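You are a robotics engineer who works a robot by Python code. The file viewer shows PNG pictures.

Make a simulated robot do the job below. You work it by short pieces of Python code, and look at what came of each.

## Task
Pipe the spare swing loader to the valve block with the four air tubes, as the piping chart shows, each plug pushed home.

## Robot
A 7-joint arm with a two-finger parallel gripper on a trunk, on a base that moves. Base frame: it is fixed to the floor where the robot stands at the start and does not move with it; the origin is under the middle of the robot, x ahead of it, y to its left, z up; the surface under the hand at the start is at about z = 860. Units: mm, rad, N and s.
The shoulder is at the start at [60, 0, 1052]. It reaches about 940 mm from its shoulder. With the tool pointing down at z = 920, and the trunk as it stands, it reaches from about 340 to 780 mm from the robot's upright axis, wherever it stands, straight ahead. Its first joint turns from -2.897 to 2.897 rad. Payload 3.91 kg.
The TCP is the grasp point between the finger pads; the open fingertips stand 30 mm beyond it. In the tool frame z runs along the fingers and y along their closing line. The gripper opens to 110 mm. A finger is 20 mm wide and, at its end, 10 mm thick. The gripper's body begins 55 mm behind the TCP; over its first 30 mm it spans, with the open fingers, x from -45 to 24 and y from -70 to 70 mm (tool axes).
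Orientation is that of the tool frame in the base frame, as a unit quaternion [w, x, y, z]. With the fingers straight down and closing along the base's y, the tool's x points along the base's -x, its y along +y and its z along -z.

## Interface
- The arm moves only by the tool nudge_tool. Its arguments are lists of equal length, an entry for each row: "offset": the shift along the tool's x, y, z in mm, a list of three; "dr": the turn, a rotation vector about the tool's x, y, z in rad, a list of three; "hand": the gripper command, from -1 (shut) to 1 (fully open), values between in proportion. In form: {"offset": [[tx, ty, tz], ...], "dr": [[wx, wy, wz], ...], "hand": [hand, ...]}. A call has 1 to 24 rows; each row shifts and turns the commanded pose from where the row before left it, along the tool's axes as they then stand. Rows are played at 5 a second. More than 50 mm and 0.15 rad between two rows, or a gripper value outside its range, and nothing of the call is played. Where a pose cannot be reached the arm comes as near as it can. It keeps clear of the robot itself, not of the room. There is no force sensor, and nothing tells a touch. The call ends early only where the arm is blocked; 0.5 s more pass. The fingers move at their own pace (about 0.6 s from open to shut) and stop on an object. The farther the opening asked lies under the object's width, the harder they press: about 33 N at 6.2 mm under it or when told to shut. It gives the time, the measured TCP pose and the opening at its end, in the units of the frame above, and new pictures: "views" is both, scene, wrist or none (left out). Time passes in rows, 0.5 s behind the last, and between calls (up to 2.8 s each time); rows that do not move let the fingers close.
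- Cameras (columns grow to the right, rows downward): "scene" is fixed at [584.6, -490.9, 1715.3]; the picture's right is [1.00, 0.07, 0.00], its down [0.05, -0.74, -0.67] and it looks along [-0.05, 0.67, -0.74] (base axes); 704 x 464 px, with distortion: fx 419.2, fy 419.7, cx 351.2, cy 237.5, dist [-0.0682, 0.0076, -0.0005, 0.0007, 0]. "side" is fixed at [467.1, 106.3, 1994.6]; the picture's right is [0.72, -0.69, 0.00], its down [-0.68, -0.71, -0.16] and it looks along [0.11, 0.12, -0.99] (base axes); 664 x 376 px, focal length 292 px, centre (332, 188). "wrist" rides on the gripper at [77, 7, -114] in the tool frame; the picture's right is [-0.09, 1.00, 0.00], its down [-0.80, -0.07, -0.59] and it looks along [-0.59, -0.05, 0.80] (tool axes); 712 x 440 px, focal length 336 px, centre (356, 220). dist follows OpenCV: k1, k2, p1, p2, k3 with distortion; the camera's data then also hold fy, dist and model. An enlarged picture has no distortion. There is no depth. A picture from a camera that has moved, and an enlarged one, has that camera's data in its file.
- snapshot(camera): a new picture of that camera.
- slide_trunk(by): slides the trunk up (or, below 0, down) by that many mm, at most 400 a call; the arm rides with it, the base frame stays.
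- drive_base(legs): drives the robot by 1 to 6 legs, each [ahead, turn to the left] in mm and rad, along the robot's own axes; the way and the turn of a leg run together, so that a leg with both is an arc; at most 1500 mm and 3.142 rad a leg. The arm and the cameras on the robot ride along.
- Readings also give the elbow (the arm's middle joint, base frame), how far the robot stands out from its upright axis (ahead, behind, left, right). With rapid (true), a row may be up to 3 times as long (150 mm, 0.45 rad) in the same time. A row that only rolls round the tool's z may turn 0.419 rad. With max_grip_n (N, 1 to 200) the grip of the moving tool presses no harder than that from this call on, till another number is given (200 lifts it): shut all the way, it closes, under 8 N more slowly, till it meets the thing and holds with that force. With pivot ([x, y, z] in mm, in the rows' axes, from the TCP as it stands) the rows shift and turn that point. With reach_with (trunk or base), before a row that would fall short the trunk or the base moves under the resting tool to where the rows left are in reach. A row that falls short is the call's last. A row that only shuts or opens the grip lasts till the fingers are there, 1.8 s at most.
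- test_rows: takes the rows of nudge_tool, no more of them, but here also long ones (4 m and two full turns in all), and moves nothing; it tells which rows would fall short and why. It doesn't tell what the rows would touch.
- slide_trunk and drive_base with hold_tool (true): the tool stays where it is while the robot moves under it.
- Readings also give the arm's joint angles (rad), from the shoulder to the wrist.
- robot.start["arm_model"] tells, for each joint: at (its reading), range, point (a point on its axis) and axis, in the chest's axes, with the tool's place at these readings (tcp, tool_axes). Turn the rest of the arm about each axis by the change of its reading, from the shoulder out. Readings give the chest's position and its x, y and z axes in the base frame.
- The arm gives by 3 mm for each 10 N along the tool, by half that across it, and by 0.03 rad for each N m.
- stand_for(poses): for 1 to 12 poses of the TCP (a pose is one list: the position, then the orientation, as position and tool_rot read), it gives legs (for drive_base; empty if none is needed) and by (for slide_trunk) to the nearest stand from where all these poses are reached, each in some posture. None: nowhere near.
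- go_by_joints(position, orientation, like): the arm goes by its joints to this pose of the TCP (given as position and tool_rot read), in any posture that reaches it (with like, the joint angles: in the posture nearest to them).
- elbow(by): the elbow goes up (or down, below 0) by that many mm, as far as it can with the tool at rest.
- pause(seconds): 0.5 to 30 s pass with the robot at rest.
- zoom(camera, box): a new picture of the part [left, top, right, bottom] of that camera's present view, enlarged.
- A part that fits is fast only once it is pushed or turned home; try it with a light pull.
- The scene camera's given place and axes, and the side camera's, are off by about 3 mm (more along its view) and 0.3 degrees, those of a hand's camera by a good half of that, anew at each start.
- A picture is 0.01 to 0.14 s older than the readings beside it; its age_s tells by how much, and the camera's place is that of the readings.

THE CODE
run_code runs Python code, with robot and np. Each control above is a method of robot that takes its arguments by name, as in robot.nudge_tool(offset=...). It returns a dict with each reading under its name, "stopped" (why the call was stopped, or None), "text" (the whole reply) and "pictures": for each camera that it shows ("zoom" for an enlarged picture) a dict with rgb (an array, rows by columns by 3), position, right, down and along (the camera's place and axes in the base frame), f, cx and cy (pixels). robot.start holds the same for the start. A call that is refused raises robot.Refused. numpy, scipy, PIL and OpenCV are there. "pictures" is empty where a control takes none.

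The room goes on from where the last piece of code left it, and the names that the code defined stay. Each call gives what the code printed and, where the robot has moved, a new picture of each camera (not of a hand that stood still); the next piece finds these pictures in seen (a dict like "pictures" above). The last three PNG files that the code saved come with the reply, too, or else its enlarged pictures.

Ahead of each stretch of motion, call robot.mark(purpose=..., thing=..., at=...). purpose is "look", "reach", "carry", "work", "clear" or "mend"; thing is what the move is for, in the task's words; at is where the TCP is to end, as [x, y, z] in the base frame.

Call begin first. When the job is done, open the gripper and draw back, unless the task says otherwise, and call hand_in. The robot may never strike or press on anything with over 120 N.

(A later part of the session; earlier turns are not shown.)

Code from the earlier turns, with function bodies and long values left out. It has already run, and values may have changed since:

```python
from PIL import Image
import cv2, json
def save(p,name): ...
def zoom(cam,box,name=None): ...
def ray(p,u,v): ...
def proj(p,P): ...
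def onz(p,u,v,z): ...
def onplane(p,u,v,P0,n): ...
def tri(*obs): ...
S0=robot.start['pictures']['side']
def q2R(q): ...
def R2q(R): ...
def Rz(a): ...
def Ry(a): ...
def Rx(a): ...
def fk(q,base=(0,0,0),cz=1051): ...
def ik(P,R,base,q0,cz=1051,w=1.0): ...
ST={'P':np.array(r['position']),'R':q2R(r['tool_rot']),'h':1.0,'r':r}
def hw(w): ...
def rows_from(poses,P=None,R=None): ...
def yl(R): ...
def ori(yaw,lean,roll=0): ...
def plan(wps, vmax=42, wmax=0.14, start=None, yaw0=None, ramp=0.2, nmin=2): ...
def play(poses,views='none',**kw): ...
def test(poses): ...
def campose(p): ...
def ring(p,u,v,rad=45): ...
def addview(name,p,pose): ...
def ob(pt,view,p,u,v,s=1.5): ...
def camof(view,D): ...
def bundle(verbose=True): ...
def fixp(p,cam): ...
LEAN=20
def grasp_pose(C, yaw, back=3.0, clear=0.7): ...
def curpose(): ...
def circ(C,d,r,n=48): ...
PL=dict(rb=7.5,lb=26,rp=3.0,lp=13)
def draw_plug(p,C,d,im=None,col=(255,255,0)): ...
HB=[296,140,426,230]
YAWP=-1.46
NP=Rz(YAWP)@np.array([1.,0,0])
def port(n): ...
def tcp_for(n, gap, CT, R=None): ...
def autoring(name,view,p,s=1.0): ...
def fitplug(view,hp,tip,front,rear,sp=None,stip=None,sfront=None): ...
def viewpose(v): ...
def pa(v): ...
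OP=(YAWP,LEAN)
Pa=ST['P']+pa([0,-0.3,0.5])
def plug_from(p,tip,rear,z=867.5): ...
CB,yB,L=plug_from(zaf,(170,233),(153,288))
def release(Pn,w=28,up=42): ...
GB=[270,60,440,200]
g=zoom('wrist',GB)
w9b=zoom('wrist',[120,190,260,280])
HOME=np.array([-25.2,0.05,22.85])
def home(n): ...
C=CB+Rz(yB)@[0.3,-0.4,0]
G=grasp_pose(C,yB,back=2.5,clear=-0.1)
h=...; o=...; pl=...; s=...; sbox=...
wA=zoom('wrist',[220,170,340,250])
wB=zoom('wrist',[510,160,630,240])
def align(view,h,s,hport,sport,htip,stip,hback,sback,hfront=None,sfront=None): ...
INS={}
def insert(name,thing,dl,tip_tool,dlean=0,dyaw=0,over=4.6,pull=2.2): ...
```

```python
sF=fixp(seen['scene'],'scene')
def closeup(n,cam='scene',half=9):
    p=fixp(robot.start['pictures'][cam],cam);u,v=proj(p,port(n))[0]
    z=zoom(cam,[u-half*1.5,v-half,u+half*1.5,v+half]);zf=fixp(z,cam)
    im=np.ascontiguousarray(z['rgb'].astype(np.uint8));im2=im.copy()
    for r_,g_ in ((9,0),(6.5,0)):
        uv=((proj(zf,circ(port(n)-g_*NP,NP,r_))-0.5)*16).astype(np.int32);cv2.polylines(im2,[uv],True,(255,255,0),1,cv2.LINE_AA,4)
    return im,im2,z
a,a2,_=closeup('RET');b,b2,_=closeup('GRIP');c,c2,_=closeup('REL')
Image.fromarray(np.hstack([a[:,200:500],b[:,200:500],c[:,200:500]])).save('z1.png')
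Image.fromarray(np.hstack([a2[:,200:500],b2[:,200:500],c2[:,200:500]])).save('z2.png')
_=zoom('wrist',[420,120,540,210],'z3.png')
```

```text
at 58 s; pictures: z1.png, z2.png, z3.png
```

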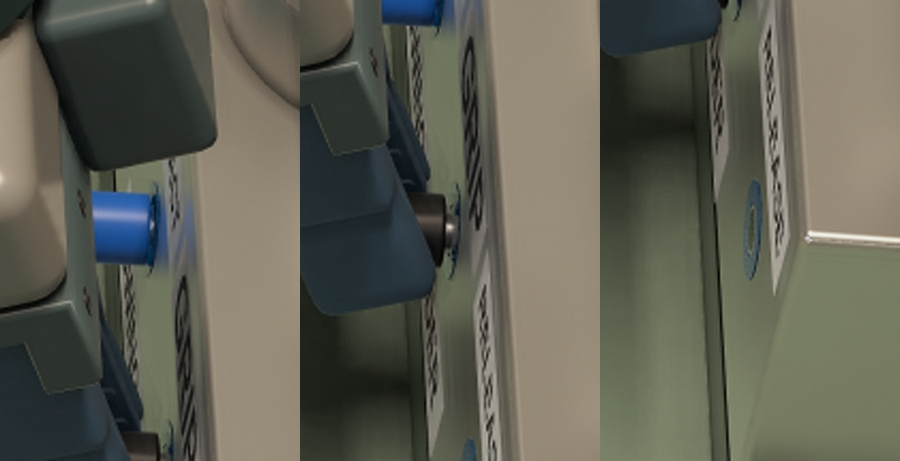

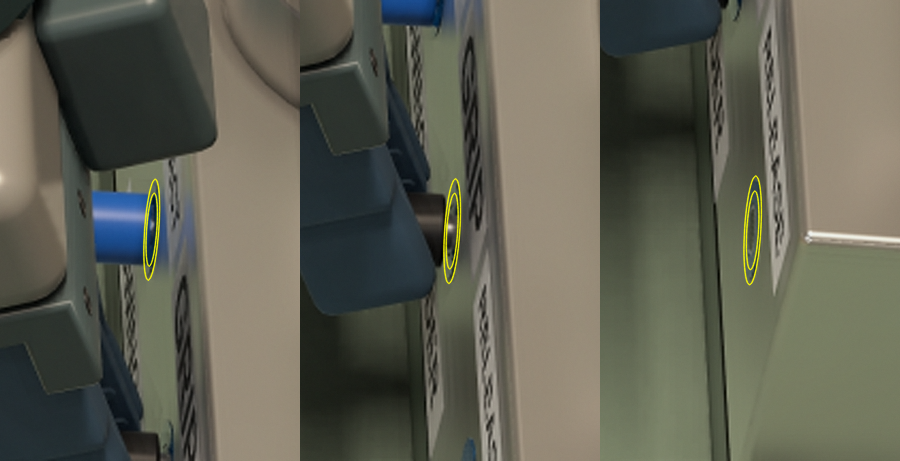

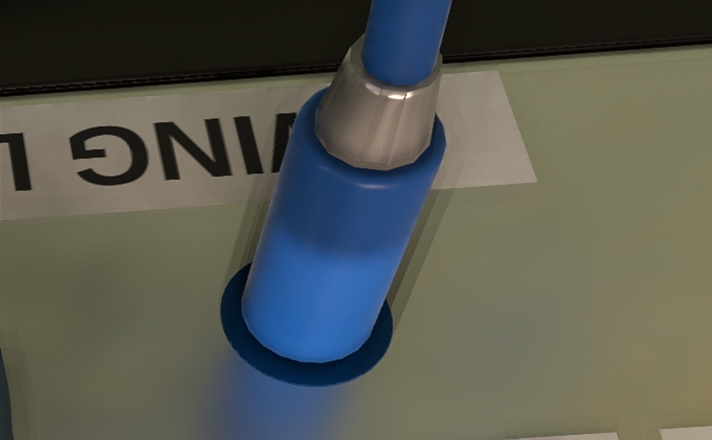

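```python
Ph,Rn=INS['Ph'],INS['R']
robot.mark(purpose='work',thing='push the black plug home in GRIP',at=[float(x) for x in Ph])
o=play([(Ph+pa([x,0,0]),Rn,-1) for x in (2,5,7.5)])
b_,b2_,_=closeup('GRIP')
Image.fromarray(np.hstack([a[:,200:500],b[:,200:500],b_[:,200:500]])).save('z1.png')
hh=zoom('wrist',HB,'z2.png')
```

```text
t 59.1 pos [733.8 194.3 934.9] err [-4.82  2.11  0.55] ang [-1.03 22.15  0.09] grip 11.1 q [1.115, 0.838, -0.473, 1.398, 0.609, 0.648, -0.454] stop None
at 59 s; pictures: scene, wrist, side, z1.png, z2.png
```

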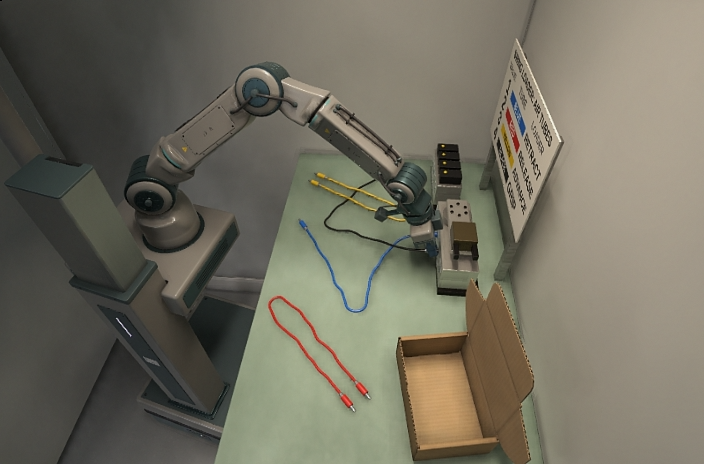

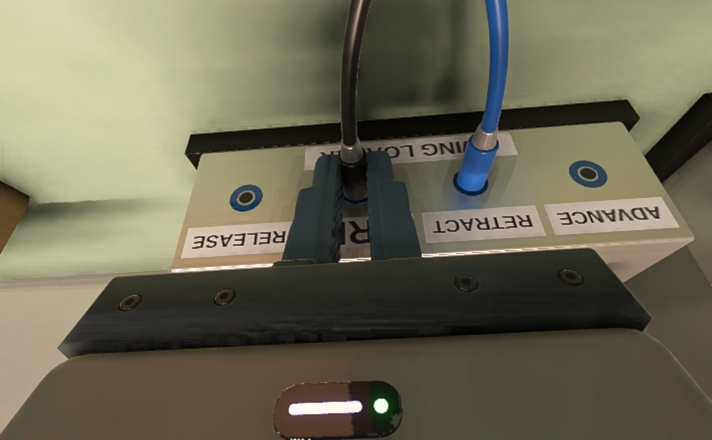

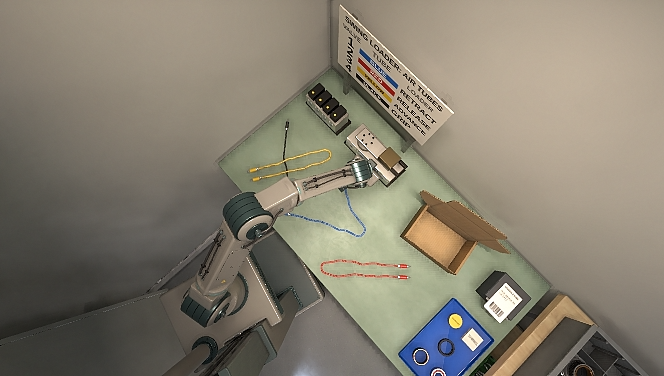

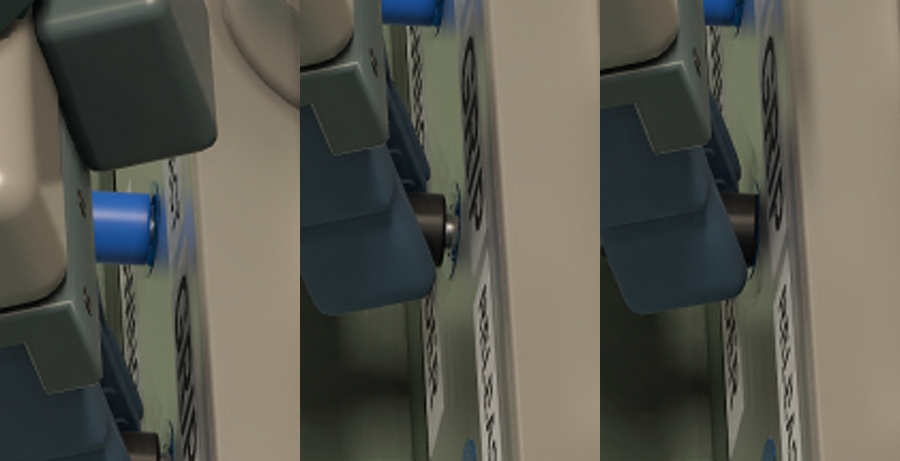

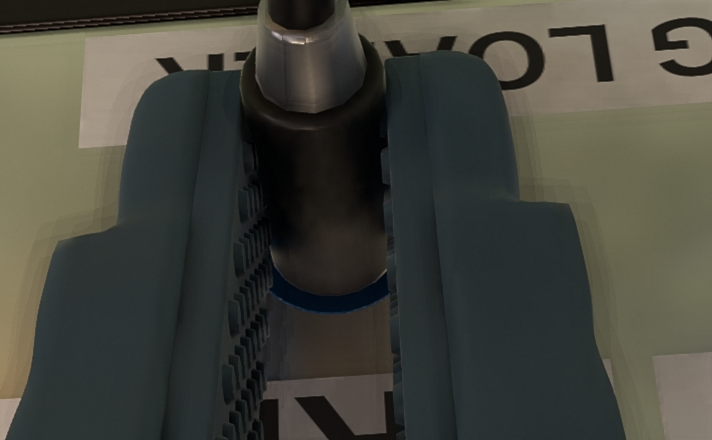

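```python
o=play([(Ph+pa([9.5,0,0]),Rn,-1)])
c_,_,_=closeup('GRIP');ha=zoom('wrist',HB)
robot.mark(purpose='work',thing='light pull on the black plug in GRIP',at=[float(x) for x in Ph])
o=play([(Ph+pa([x,0,0]),Rn,-1) for x in (3,-0.3)])
d_,_,_=closeup('GRIP');hb=zoom('wrist',HB)
Image.fromarray(np.hstack([b_[:,200:500],c_[:,200:500],d_[:,200:500]])).save('z1.png')
Image.fromarray(np.hstack([hh['rgb'][:,200:450],ha['rgb'][:,200:450],hb['rgb'][:,200:450]]).astype(np.uint8)).save('z2.png')
```

```text
t 59.5 pos [733.9 194.3 935. ] err [-6.72  2.16  0.65] ang [-1.03 21.79  0.08] grip 11.1 q [1.114, 0.841, -0.475, 1.391, 0.607, 0.656, -0.45] stop None
t 60.2 pos [733.8 193.1 934.3] err [ 2.98  0.71 -0.05] ang [-1.06 23.32 -0.02] grip 11.1 q [1.115, 0.82, -0.461, 1.431, 0.62, 0.606, -0.473] stop None
at 60 s; pictures: scene, wrist, side, z1.png, z2.png
```

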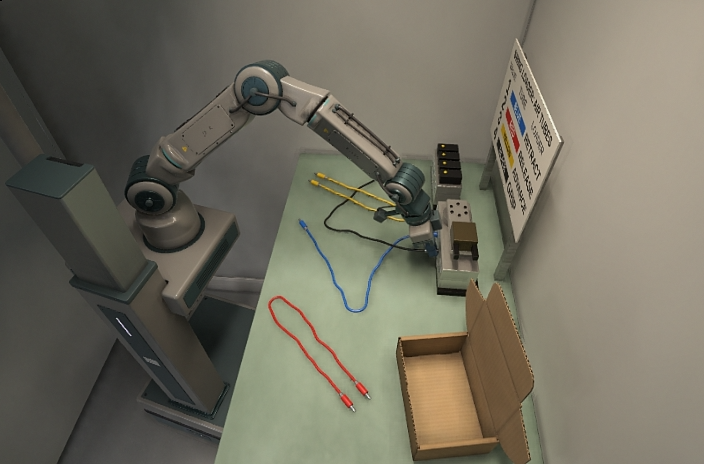

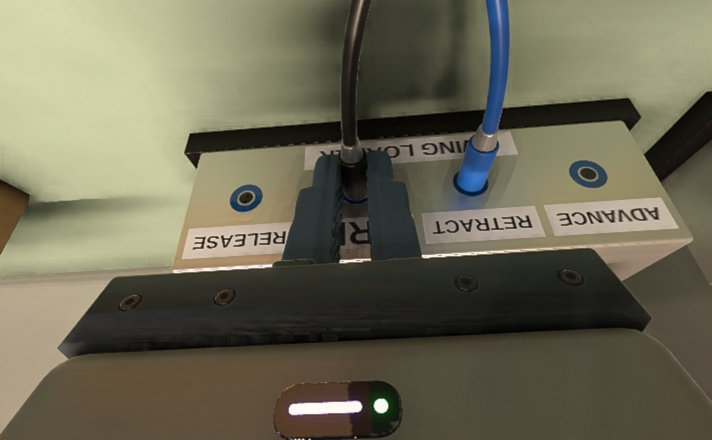

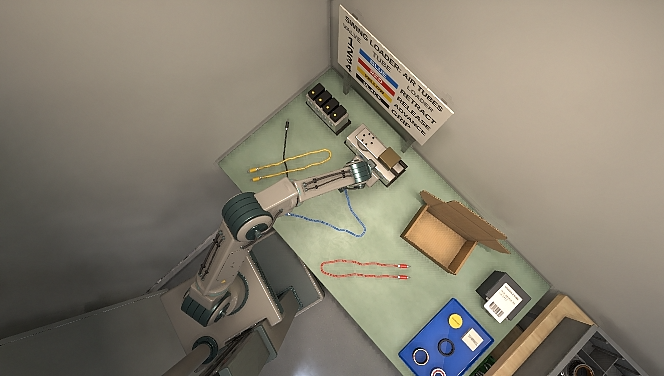

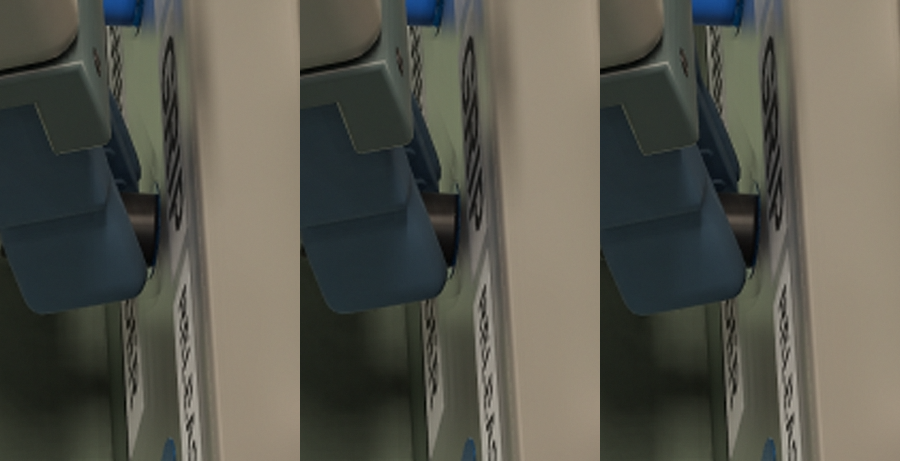

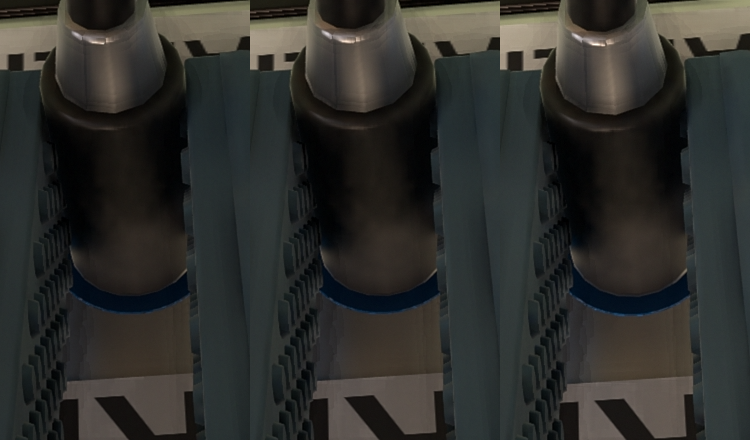

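```python
robot.mark(purpose='clear',thing='black plug in GRIP',at=[float(x) for x in Ph-30*Rn[:,2]])
Pn=Ph+pa([2,0,0])
pl=[(Pn,Rn,hw(28)),(Pn,Rn,hw(28))]
o=play(pl)
Rr=ori(*OP);Pb=Pa+pa([13.5,0,0])
robot.mark(purpose='mend',thing='blue plug in RETRACT, 1 mm short of home',at=[float(x) for x in Pb])
pl=plan([(Pn-30*Rn[:,2]+[0,3,0],(YAWP,22),hw(28)),(Pb-32*Rr[:,2]+[0,-3,0],OP,hw(28)),(Pb,OP,hw(28))],vmax=20)
pl+=[(Pb,Rr,-1)]
o=play(pl)
h_a=zoom('wrist',HB)
if 10.5<o['grip_width']<13:
    o=play([(Pb+pa([x,0,0]),Rr,-1) for x in (3,6,8.7)])
    c_,_,_=closeup('RET');h_b=zoom('wrist',HB)
    robot.mark(purpose='work',thing='light pull on the blue plug in RETRACT',at=[float(x) for x in Pb])
    o=play([(Pb+pa([x,0,0]),Rr,-1) for x in (2.5,-1.0)])
    d_,_,_=closeup('RET');h_c=zoom('wrist',HB)
    Image.fromarray(np.hstack([a[:,200:500],c_[:,200:500],d_[:,200:500]])).save('z1.png')
    Image.fromarray(np.hstack([h_a['rgb'][:,200:450],h_b['rgb'][:,200:450],h_c['rgb'][:,200:450]]).astype(np.uint8)).save('z2.png')
```

```text
t 60.6 pos [733.6 192.1 933.1] err [ 0.48 -0.23 -1.25] ang [-1.15 22.84  0.11] grip 28.4 q [1.117, 0.826, -0.463, 1.422, 0.618, 0.616, -0.468] stop None
t 63.1 pos [733.6 250.5 932.9] err [ 1.81  1.23 -2.05] ang [-1.34 20.29 -0.34] grip 11.6 q [1.002, 0.848, -0.506, 1.386, 0.564, 0.679, -0.319] stop None
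t 64.0 pos [734.5 250.5 933. ] err [-5.98  1.45 -1.95] ang [-1.3  18.89 -0.13] grip 11.6 q [1.009, 0.867, -0.511, 1.344, 0.555, 0.728, -0.304] stop None
t 64.8 pos [734.  249.5 933.1] err [ 3.21  0.21 -1.85] ang [-1.43 19.93 -0.21] grip 11.6 q [0.99, 0.855, -0.529, 1.381, 0.586, 0.691, -0.33] stop None
at 65 s; pictures: scene, wrist, side, z1.png, z2.png
```

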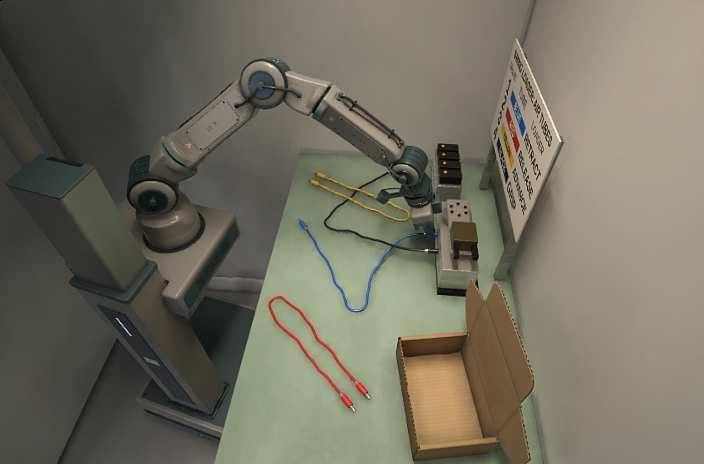

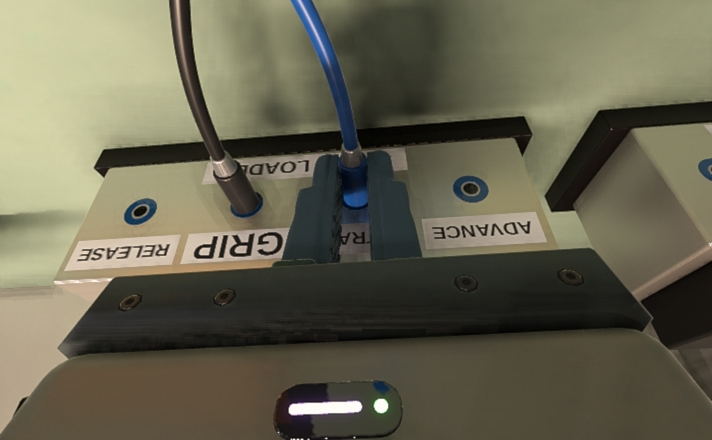

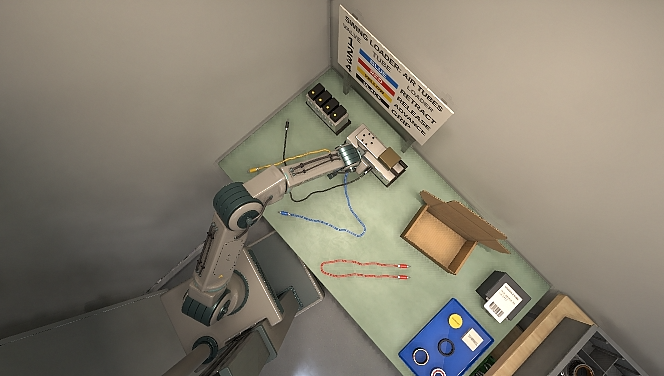

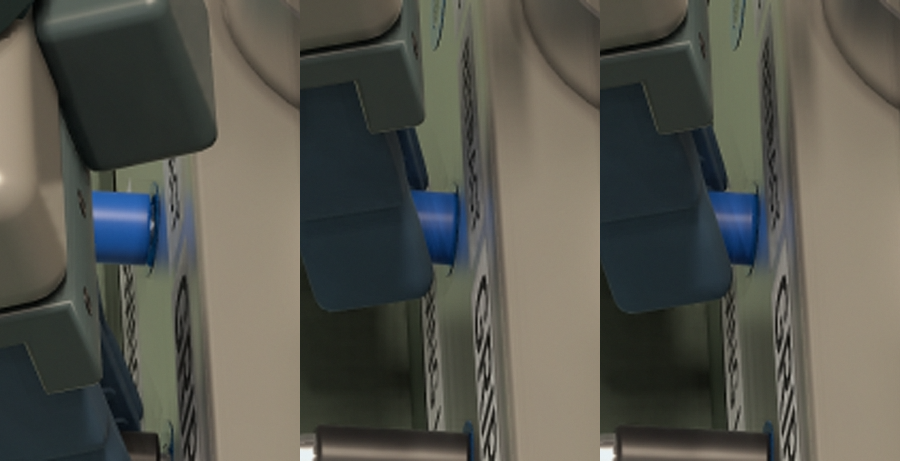

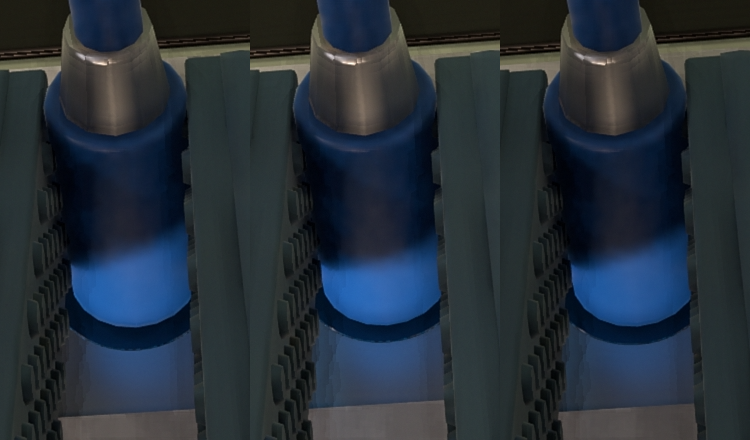

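```python
yz=zoom('side',[255,95,345,165],'z1.png');yzf=fixp(yz,'side')
sz=zoom('scene',[300,145,420,235],'z2.png');szf=fixp(sz,'scene')
S0f=fixp(S0,'side')
print([onz(S0f,*uv,861) for uv in [(217,163),(331,68)]])
```

```text
[array([338.4 , 638.22, 861.  ]), array([952.76, 619.78, 861.  ])]
at 65 s; pictures: z1.png, z2.png
```

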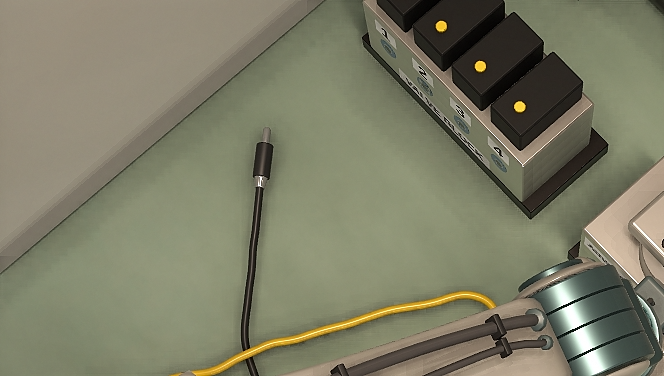

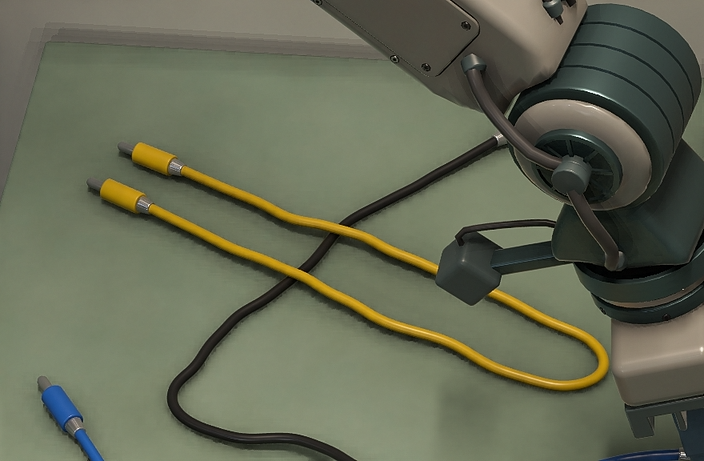

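```python
PL.update(lp=13.5)
CA,yA,L=plug_from(yzf,(267,127),(261,177));print(CA,yA,L)
robot.mark(purpose='clear',thing='blue plug in RETRACT',at=[float(x) for x in Pb-42*Rr[:,2]])
o=play(release(Pb+pa([1.3,0,0])))
def goto_plug(C,yaw,thing,vias,view,w=32,up=40,**kw):
    G=grasp_pose(C,yaw,back=2.5,clear=0.3)
    robot.mark(purpose='reach',thing=thing,at=[float(x) for x in G])
    pre=G-up*ori(yaw,LEAN)[:,2]
    pl=plan([(p,(y,LEAN),hw(w)) for p,y in vias]+[(pre,(yaw,LEAN),hw(w))],**kw)
    o=play(pl)
    g=zoom('wrist',GB);addview(view,g,curpose());gf=fixp(g,view)
    Image.fromarray(draw_plug(gf,C,Rz(yaw)@[1,0,0])).save('z1.png')
    return gf
gf=goto_plug(CA,yA,'black tube, second plug',[((665,400,985),16)],'w11')
```

```text
[647.1 559.1 867.5] 40.97851275129375 40.01065339577895
t 66.1 pos [720.8 250.8 974. ] err [ 2.07  1.2  -0.41] ang [-1.19 20.15 -0.14] grip 28.8 q [0.96, 0.775, -0.559, 1.415, 0.552, 0.737, -0.311] stop None
t 68.4 pos [629.4 545.1 928.3] err [ 0.73  2.   -2.2 ] ang [41.2  20.06 -0.29] grip 31.4 q [0.67, 0.763, -0.3, 1.496, 0.501, 0.616, -0.607] stop None
at 68 s; pictures: scene, wrist, side, z1.png
```

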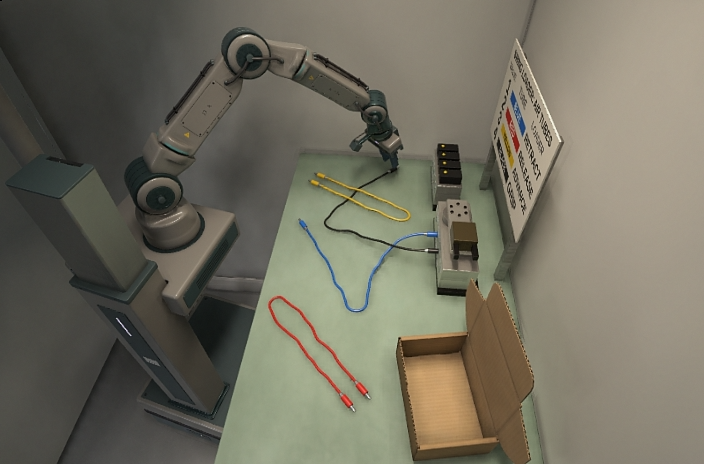

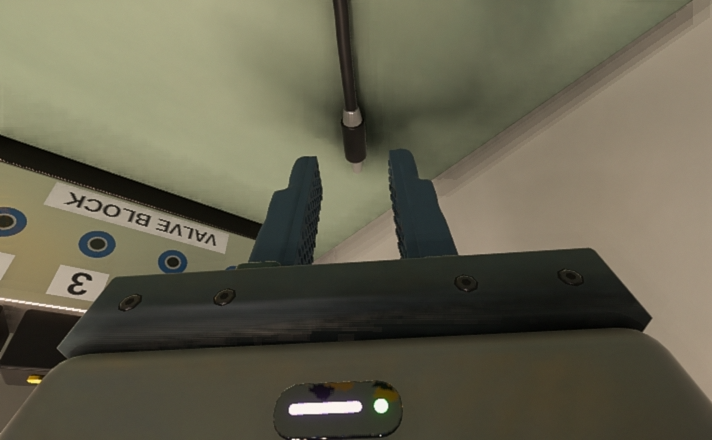

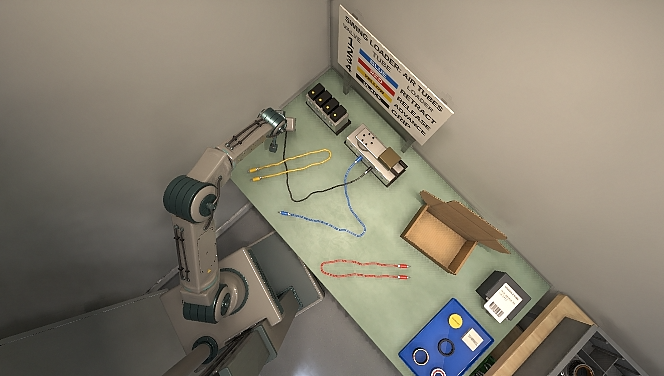

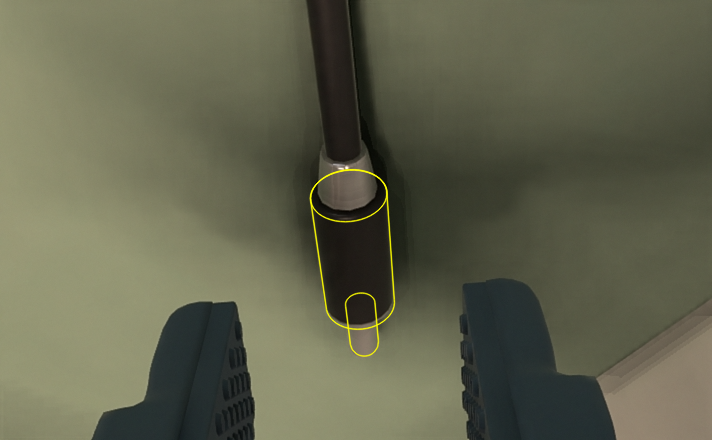

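```python
w11b=zoom('wrist',[60,210,210,300]);autoring('V3','w11',w11b);autoring('V2','w11',w11b)
bundle(False)
def drift(view):
    return viewpose(view)[0]-ST['P']
def take(C,yaw,view,back=3.0,w=32):
    dr_=drift(view);print('drift',dr_)
    G=grasp_pose(C,yaw,back=back,clear=0.3)-dr_
    o=play(plan([(G,(yaw,LEAN),hw(w))],vmax=16)+[(G,ori(yaw,LEAN),-1)])
    zoom('wrist',HB,'z3.png')
    return G,10.3<o['grip_width']<13
def present(name,thing,vias,view,gap=8,**kw):
    robot.mark(purpose='carry',thing=thing,at=[float(x) for x in home(name)])
    Pi=home(name)-pa([12+gap,0,0])
    pl=plan([(p,(y,LEAN),-1) for p,y in vias]+[(Pi+[-14,0,5],OP,-1),(Pi,OP,-1)],**kw)
    print(len(pl),'rows')
    o=play(pl)
    h=zoom('wrist',HB,'z1.png');addview(view,h,curpose())
    s=zoom('scene',sbox(name),'z2.png')
    return h,s
G,ok=take(CA,yA,'w11')
if ok: h,s=present('V4','black tube to valve port 4',[(G+[-2,-6,32],37),((672,470,945),12)],'w12',vmax=32)
```

```text
V3 pred [178.5  172.62] found (175.4, 169.8)
V2 pred [537.68 259.05] found (534.3, 255.8)
drift [ 0.66  1.19 -1.09]
t 70.3 pos [637.5 550.6 892.5] err [-0.46  0.05 -1.5 ] ang [40.92 20.16 -0.02] grip 11.5 q [0.691, 0.838, -0.271, 1.464, 0.522, 0.567, -0.621] stop None
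9 rows
t 72.5 pos [715.9 421.2 933.6] err [-0.1  -0.12 -1.61] ang [-1.21 20.04 -0.25] grip 11.5 q [0.681, 0.908, -0.611, 1.316, 0.532, 0.73, 0.003] stop None
at 73 s; pictures: scene, wrist, side, z3.png, z1.png, z2.png
```

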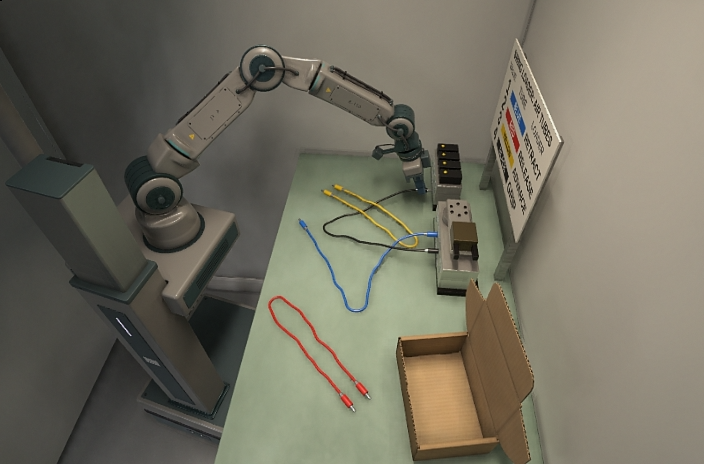

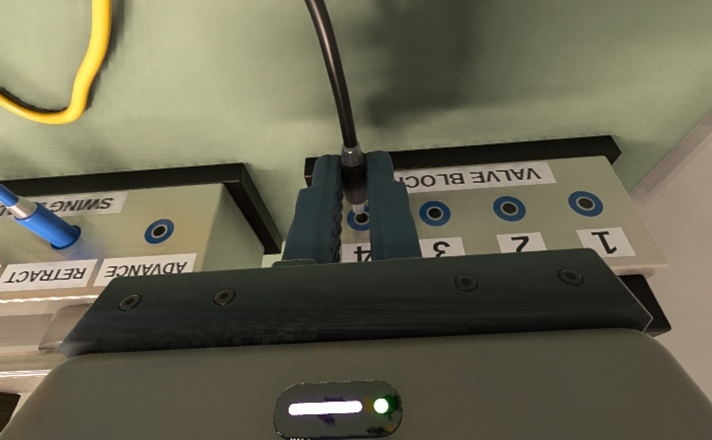

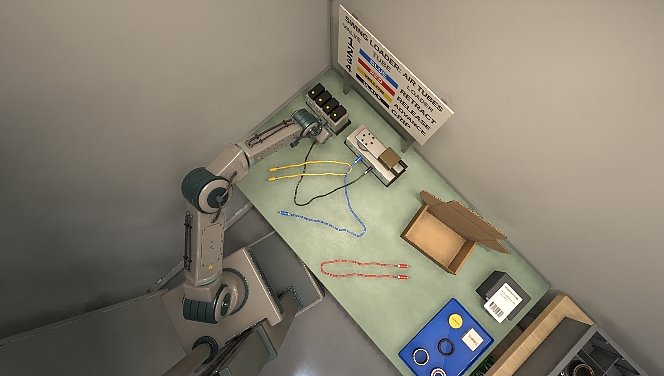

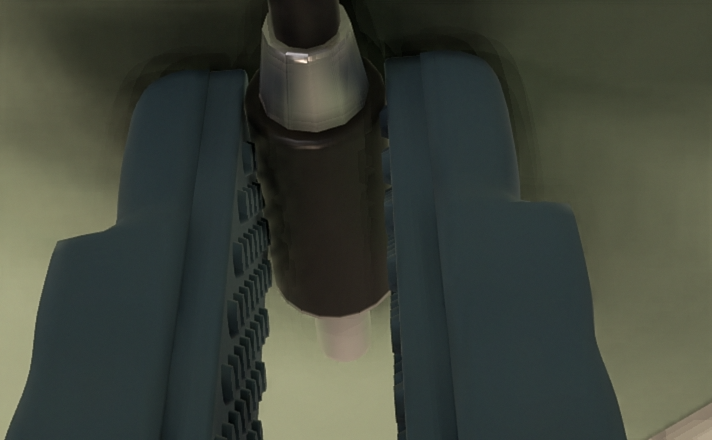

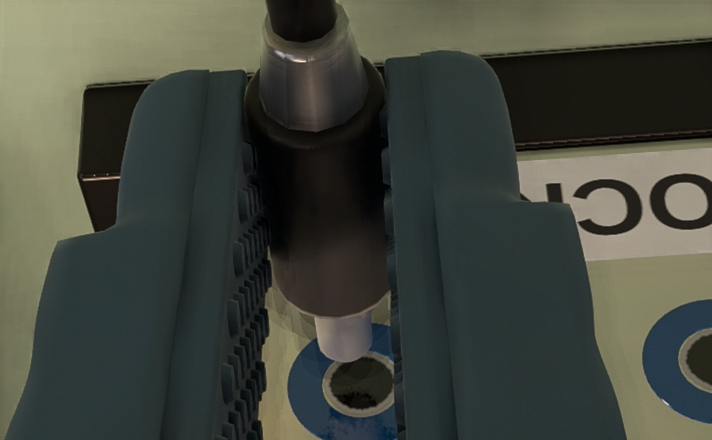

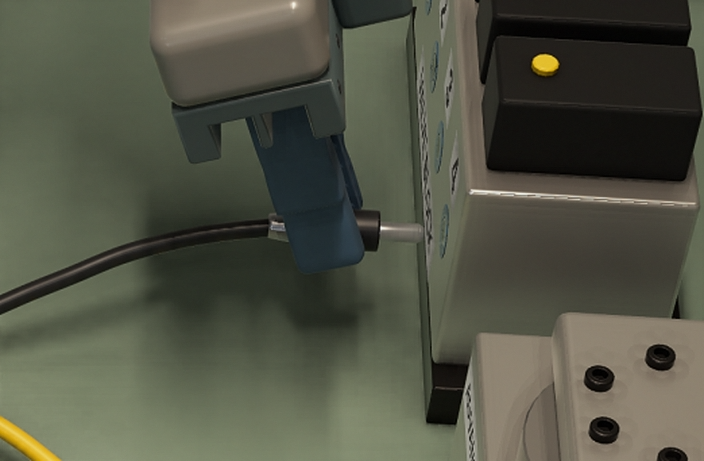

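```python
wA=zoom('wrist',[410,170,620,250]);wB=zoom('wrist',[110,190,230,270])
for n in ('V3','V2','V1'): autoring(n,'w12',wA)
autoring('ADV','w12',wB);ob('V4','w12',h,360,385,1.5)
ob('V4','scene',s,444,231,1.5);ob('V3','scene',s,439,146,1.5);ob('V2','scene',s,434,66,1.5)
bundle(False)
dl,T,dd=align('w12',h,s,(360,385),(444,231),(345,342),(424,233),(304,22),(268,226))
for n in ('V1','V2','V3','V4','ADV','RET','GRIP','REL'): print(n,port(n))
```

```text
V3 pred [ 82.16 237.  ] found (85.7, 232.3)
V2 pred [334.91 221.15] found (338.6, 216.2)
V1 pred [593.08 205.02] found (597.0, 199.3)
ADV pred [299.48 231.63] found (299.2, 227.8)
port [761.4  420.96 912.34] [0.01, 0.01] tip [755.02 420.18 911.29] [0.51, 0.51] back [706.89 420.94 911.11] [0.19, 0.19] len 48.132196473071076
yaw err 0.5469871286768097 pitch (nose up +) 0.21496559716243002
port-tip [6.35 0.95 1.06]
tip in tool [-28.12   0.2   35.34] view-cmd [ 0.48 -0.46 -0.39]
V1 [764.13 541.35 912.27]
V2 [763.17 501.27 912.27]
V3 [762.22 461.18 912.27]
V4 [761.28 421.06 912.28]
ADV [758.96 305.22 911.84]
RET [757.52 249.22 911.8 ]
GRIP [756.1  193.18 911.81]
REL [754.71 137.14 911.85]
at 75 s; pictures: z1.png, z2.png
```

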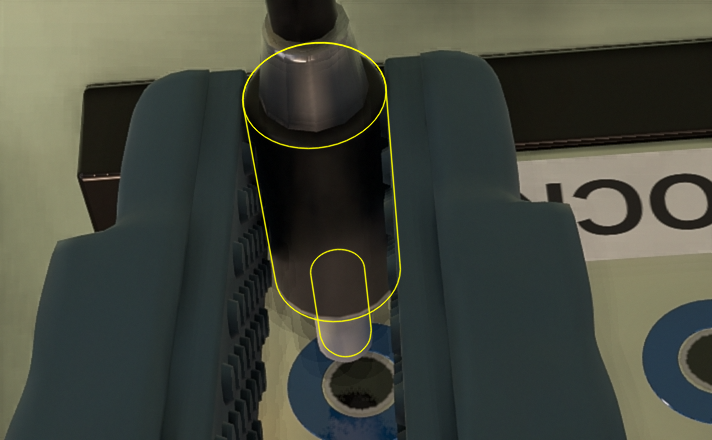

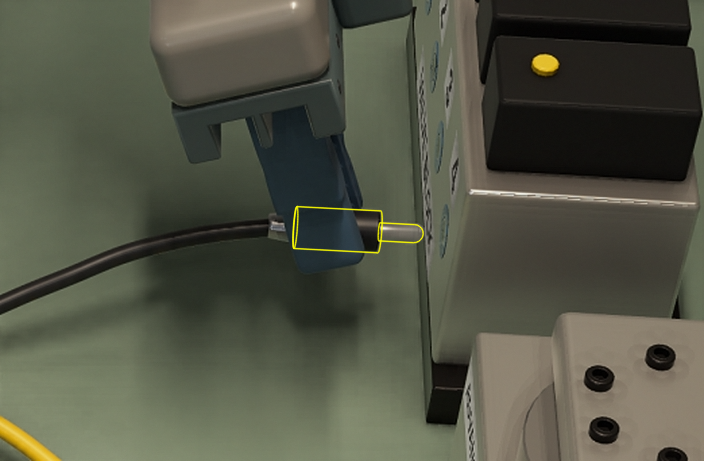

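```python
def insert(name,thing,dl,tip_tool,dlean=0,dyaw=0,over=7.2,pull=2.2,depth=13.6):
    Ro=ST['R'];a=yl(Ro);Rn=ori(a[0]+dyaw,a[1]+dlean)
    tip_tool=np.array(tip_tool,float)
    P0_=ST['P']+pa(dl)-(Rn-Ro)@tip_tool      # tip at the mouth of the port
    Ph=P0_+pa([depth,0,0]);INS.update(Ph=Ph,R=Rn,name=name,thing=thing)
    lab=('valve port '+name[1]) if name[0]=='V' else {'ADV':'ADVANCE','RET':'RETRACT','REL':'RELEASE','GRIP':'GRIP'}[name]
    INS['lab']=lab
    robot.mark(purpose='work',thing='push the %s plug home in %s'%(thing,lab),at=[float(x) for x in Ph])
    g0=min(dl[0]*0.65,5.5)
    pl=[(P0_+pa([x,0,0]),Rn,-1) for x in (-g0,-g0/2,-0.3,2.5,6,10,14,17.5,depth+over)]
    o=play(pl)
    a=zoom('wrist',HB);b,_,_=closeup(name)
    if not o['stopped'] and np.linalg.norm(ST['Pm']-Ph)<4:
        robot.mark(purpose='work',thing='light pull on the %s plug in %s'%(thing,lab),at=[float(x) for x in Ph])
        o=play([(Ph+pa([x,0,0]),Rn,-1) for x in (1.5,-pull)])
    else: print('NOT HOME, no pull')
    c=zoom('wrist',HB);d,d2,_=closeup(name)
    Image.fromarray(np.hstack([a['rgb'][:,170:520],c['rgb'][:,170:520]]).astype(np.uint8)).save('z1.png')
    Image.fromarray(np.hstack([b[:,200:500],d[:,200:500],d2[:,200:500]]).astype(np.uint8)).save('z2.png')
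insert('V4','black',[6.35,1.0,1.0],[-28.1,0,35.3])
```

```text
t 77.2 pos [737.1 420.5 935.4] err [-6.06 -1.13 -0.81] ang [-1.34 19.12 -0.36] grip 11.5 q [0.724, 0.969, -0.607, 1.182, 0.527, 0.812, 0.028] stop None
t 78.0 pos [736.  421.9 934.9] err [ 2.23  0.03 -1.31] ang [-1.32 20.51 -0.23] grip 11.5 q [0.71, 0.951, -0.606, 1.222, 0.529, 0.768, 0.019] stop None
at 78 s; pictures: scene, wrist, side, z1.png, z2.png
```

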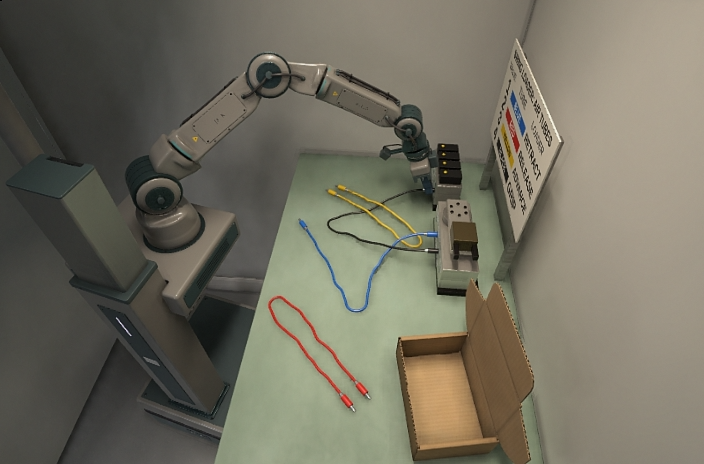

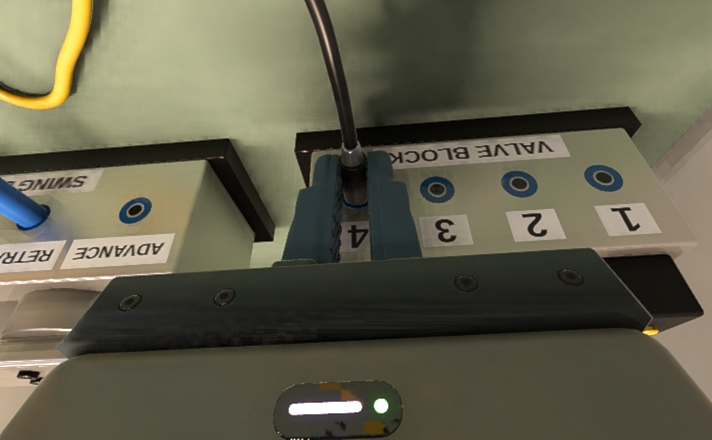

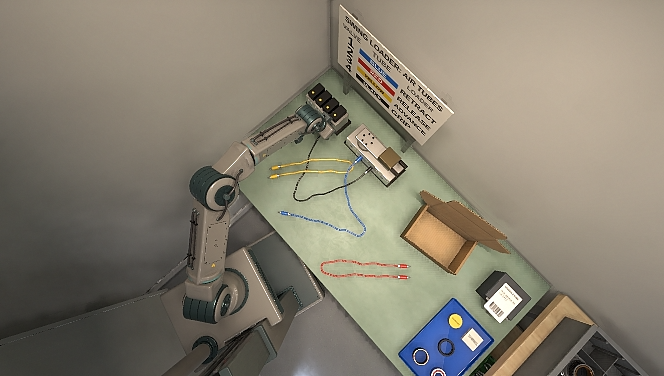

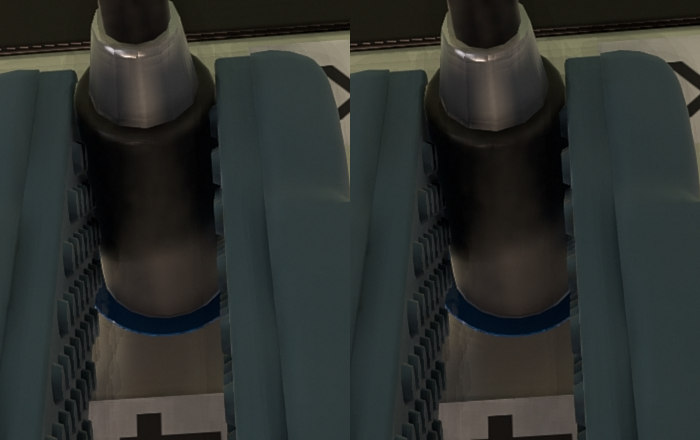

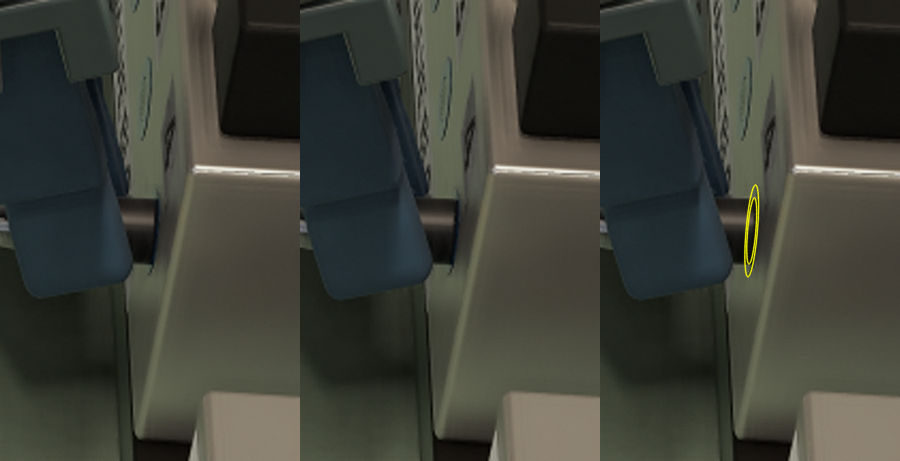

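```python
yz=zoom('side',[260,140,380,220],'z1.png');yzf=fixp(yz,'side')
sz=zoom('scene',[290,170,445,270],'z2.png');szf=fixp(sz,'scene')
yy=zoom('side',[255,150,315,190],'z3.png');yyf=fixp(yy,'side')
```

```text
at 78 s; pictures: z1.png, z2.png, z3.png
```

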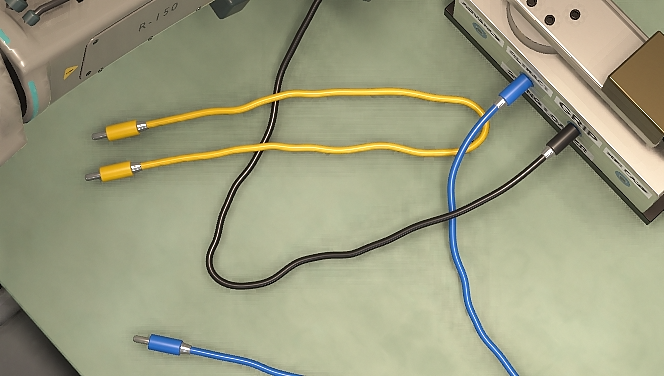

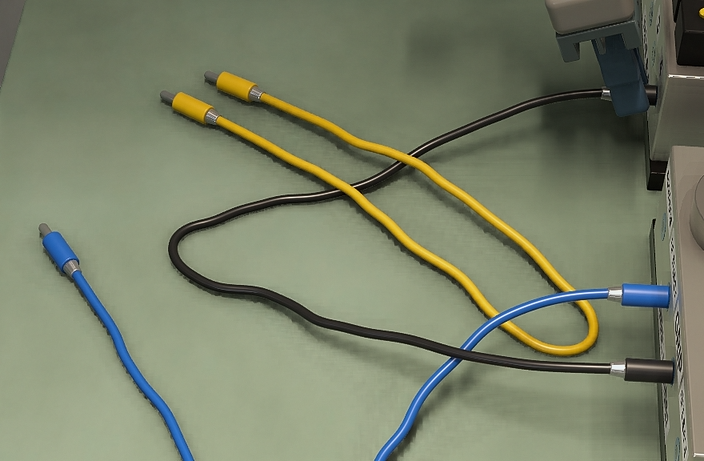

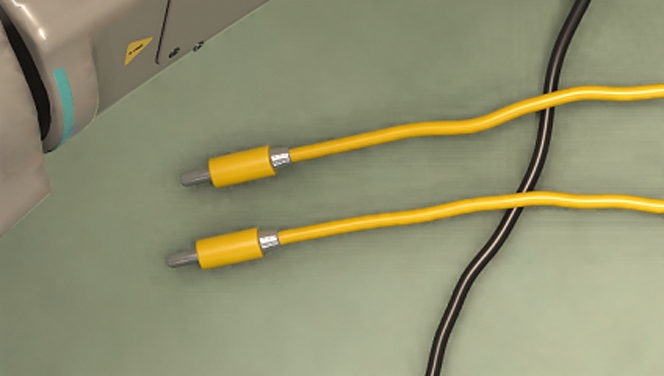

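```python
CY,yY,L=plug_from(yyf,(181,180),(271,160));print(CY,yY,L)
print(plug_from(szf,(205,75),(251,92)))
def letgo():
    robot.mark(purpose='clear',thing='%s plug in %s'%(INS['thing'],INS['lab']),at=[float(x) for x in INS['Ph']-42*INS['R'][:,2]])
    Pn,R=INS['Ph'],INS['R']
    return play([(Pn,R,hw(26)),(Pn,R,hw(26)),(Pn-15*R[:,2],R,hw(26)),(Pn-42*R[:,2],R,hw(26))])
letgo()
gf=goto_plug(CY,yY,'yellow tube, first plug',[((640,430,1000),35),((530,445,985),110)],'w13',w=30)
```

```text
[493.27 459.71 867.5 ] 149.00214847573312 38.578935664912045
(array([492.71, 462.39, 867.5 ]), np.float64(154.96046523805558), np.float64(35.560506316640875))
t 79.3 pos [720.4 425.4 975. ] err [-1.21  3.22 -0.67] ang [-1.08 20.04 -0.16] grip 26.4 q [0.679, 0.874, -0.63, 1.257, 0.497, 0.819, 0.033] stop None
t 83.7 pos [513.9 446.  928.3] err [-0.29 -1.14 -2.2 ] ang [149.12  20.1   -0.07] grip 30.9 q [1.105, 0.665, 0.134, 1.651, 0.213, 1.065, -2.381] stop None
at 84 s; pictures: scene, wrist, side, z1.png
```

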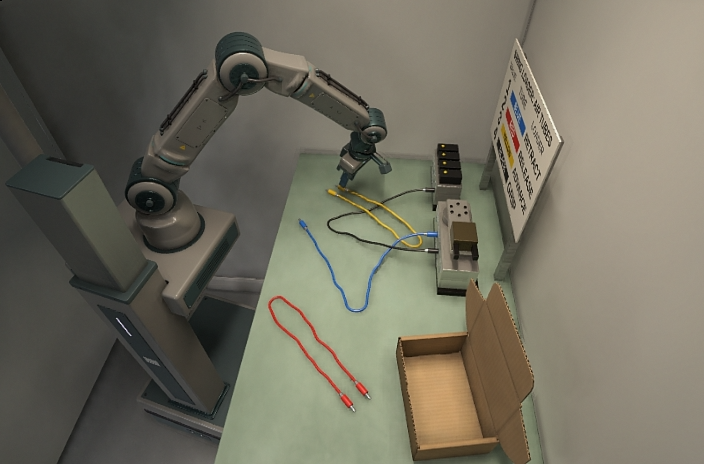

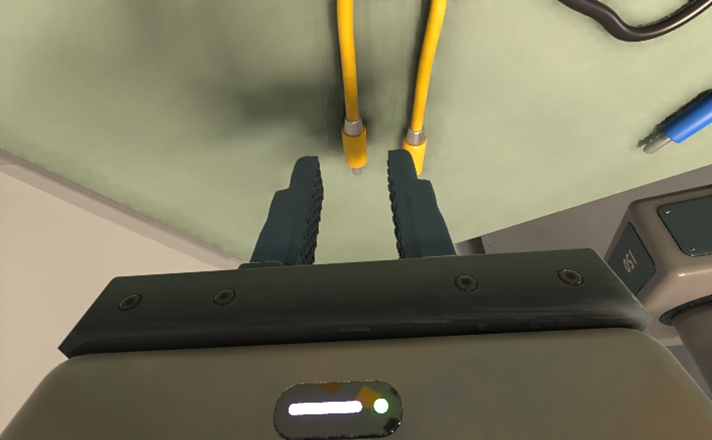

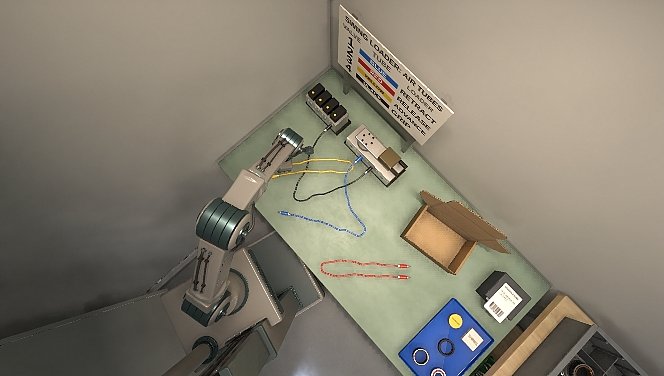

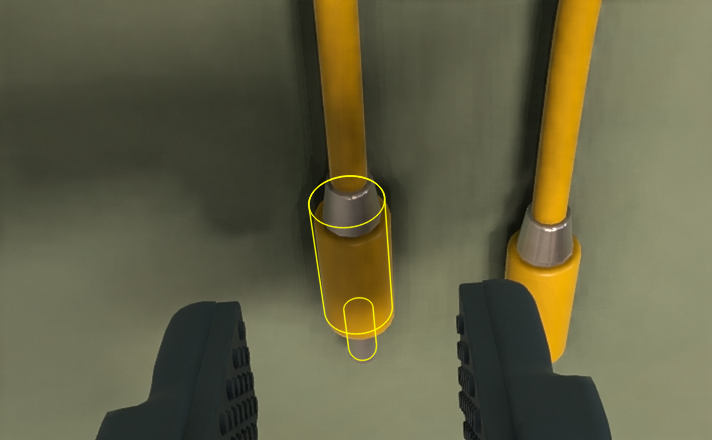

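```python
Tt,e=tri((gf,361,352),(yyf,181,180),(szf,205,75));print(Tt,e)
Bb,e=tri((gf,352,221),(yyf,271,160),(szf,251,92));print(Bb,e)
Ff,e=tri((gf,360,314),(yyf,211,173),(szf,219,80));print(Ff,e)
Cc,e=tri((gf,349,181),(yyf,289,155),(szf,262,96));print(Cc,e)
d=Tt-Cc;print(np.linalg.norm(d),np.degrees(np.arctan2(d[1],d[0])),np.degrees(np.arcsin(d[2]/np.linalg.norm(d))))
d/=np.linalg.norm(d);C=Bb+13*d
Image.fromarray(draw_plug(gf,C,d)).save('z1.png');print(C)
```

```text
[470.52 473.78 866.45] [0.22, 0.29, 0.43]
[503.44 452.35 872.11] [0.36, 0.42, 0.52]
[481.22 466.53 868.69] [0.42, 0.63, 0.99]
[510.66 448.23 872.48] [0.41, 0.14, 0.37]
47.965102733275465 147.52063646275704 -7.2109270370574885
[492.56 459.27 870.47]
at 84 s; pictures: z1.png
```

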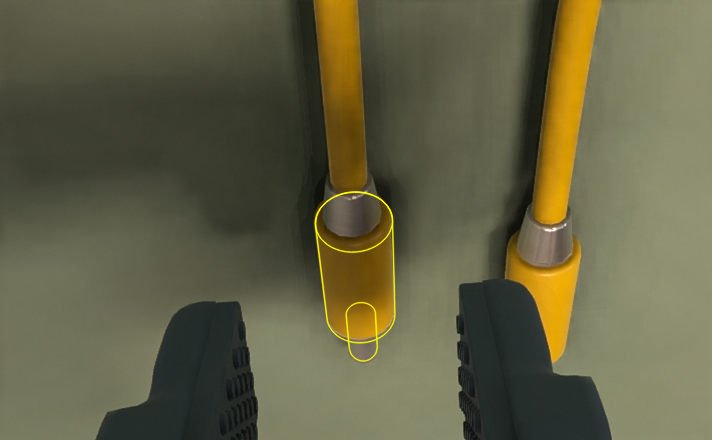

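```python
TT=np.array([-28,0,35.3])
def take2(tip,yaw,pitch,view,w=26,wait=False):
    R=ori(yaw,LEAN+pitch);dr_=drift(view);print('drift',dr_)
    G=np.array(tip)-R@TT
    low=min((G+R@[sx*10,0,30])[2] for sx in (1,-1));print('fingertip low',low)
    if low<861.3: G[2]+=861.3-low
    G=G-dr_
    o=play(plan([(G-18*R[:,2],(yaw,LEAN+pitch),hw(w)),(G,(yaw,LEAN+pitch),hw(w))],vmax=16)+[(G,R,-1)])
    zoom('wrist',HB,'z3.png')
    return G,10.3<o['grip_width']<13
G,ok=take2(Tt+[0,0,-0.3],147.5,-7,'w13',w=24)
if ok: h,s=present('ADV','yellow tube to the loader port ADVANCE',[(G+[2,3,40],142),((515,490,1000),105),((590,455,1010),58),((665,345,980),14)],'w14',wmax=0.145)
```

```text
drift [ 0.15 -0.6  -1.25]
fingertip low 862.7707633694495
t 85.5 pos [498.1 454.6 893.4] err [-1.98 -0.86 -2.1 ] ang [147.52  13.01   0.08] grip 11.4 q [1.023, 0.656, 0.099, 1.766, 0.164, 0.859, -2.292] stop None
21 rows
t 90.1 pos [712.2 307.6 934.9] err [-1.56  1.82  0.21] ang [-1.53 20.17 -0.08] grip 11.4 q [0.864, 0.824, -0.553, 1.454, 0.574, 0.654, -0.237] stop None
at 90 s; pictures: scene, wrist, side, z3.png, z1.png, z2.png
```

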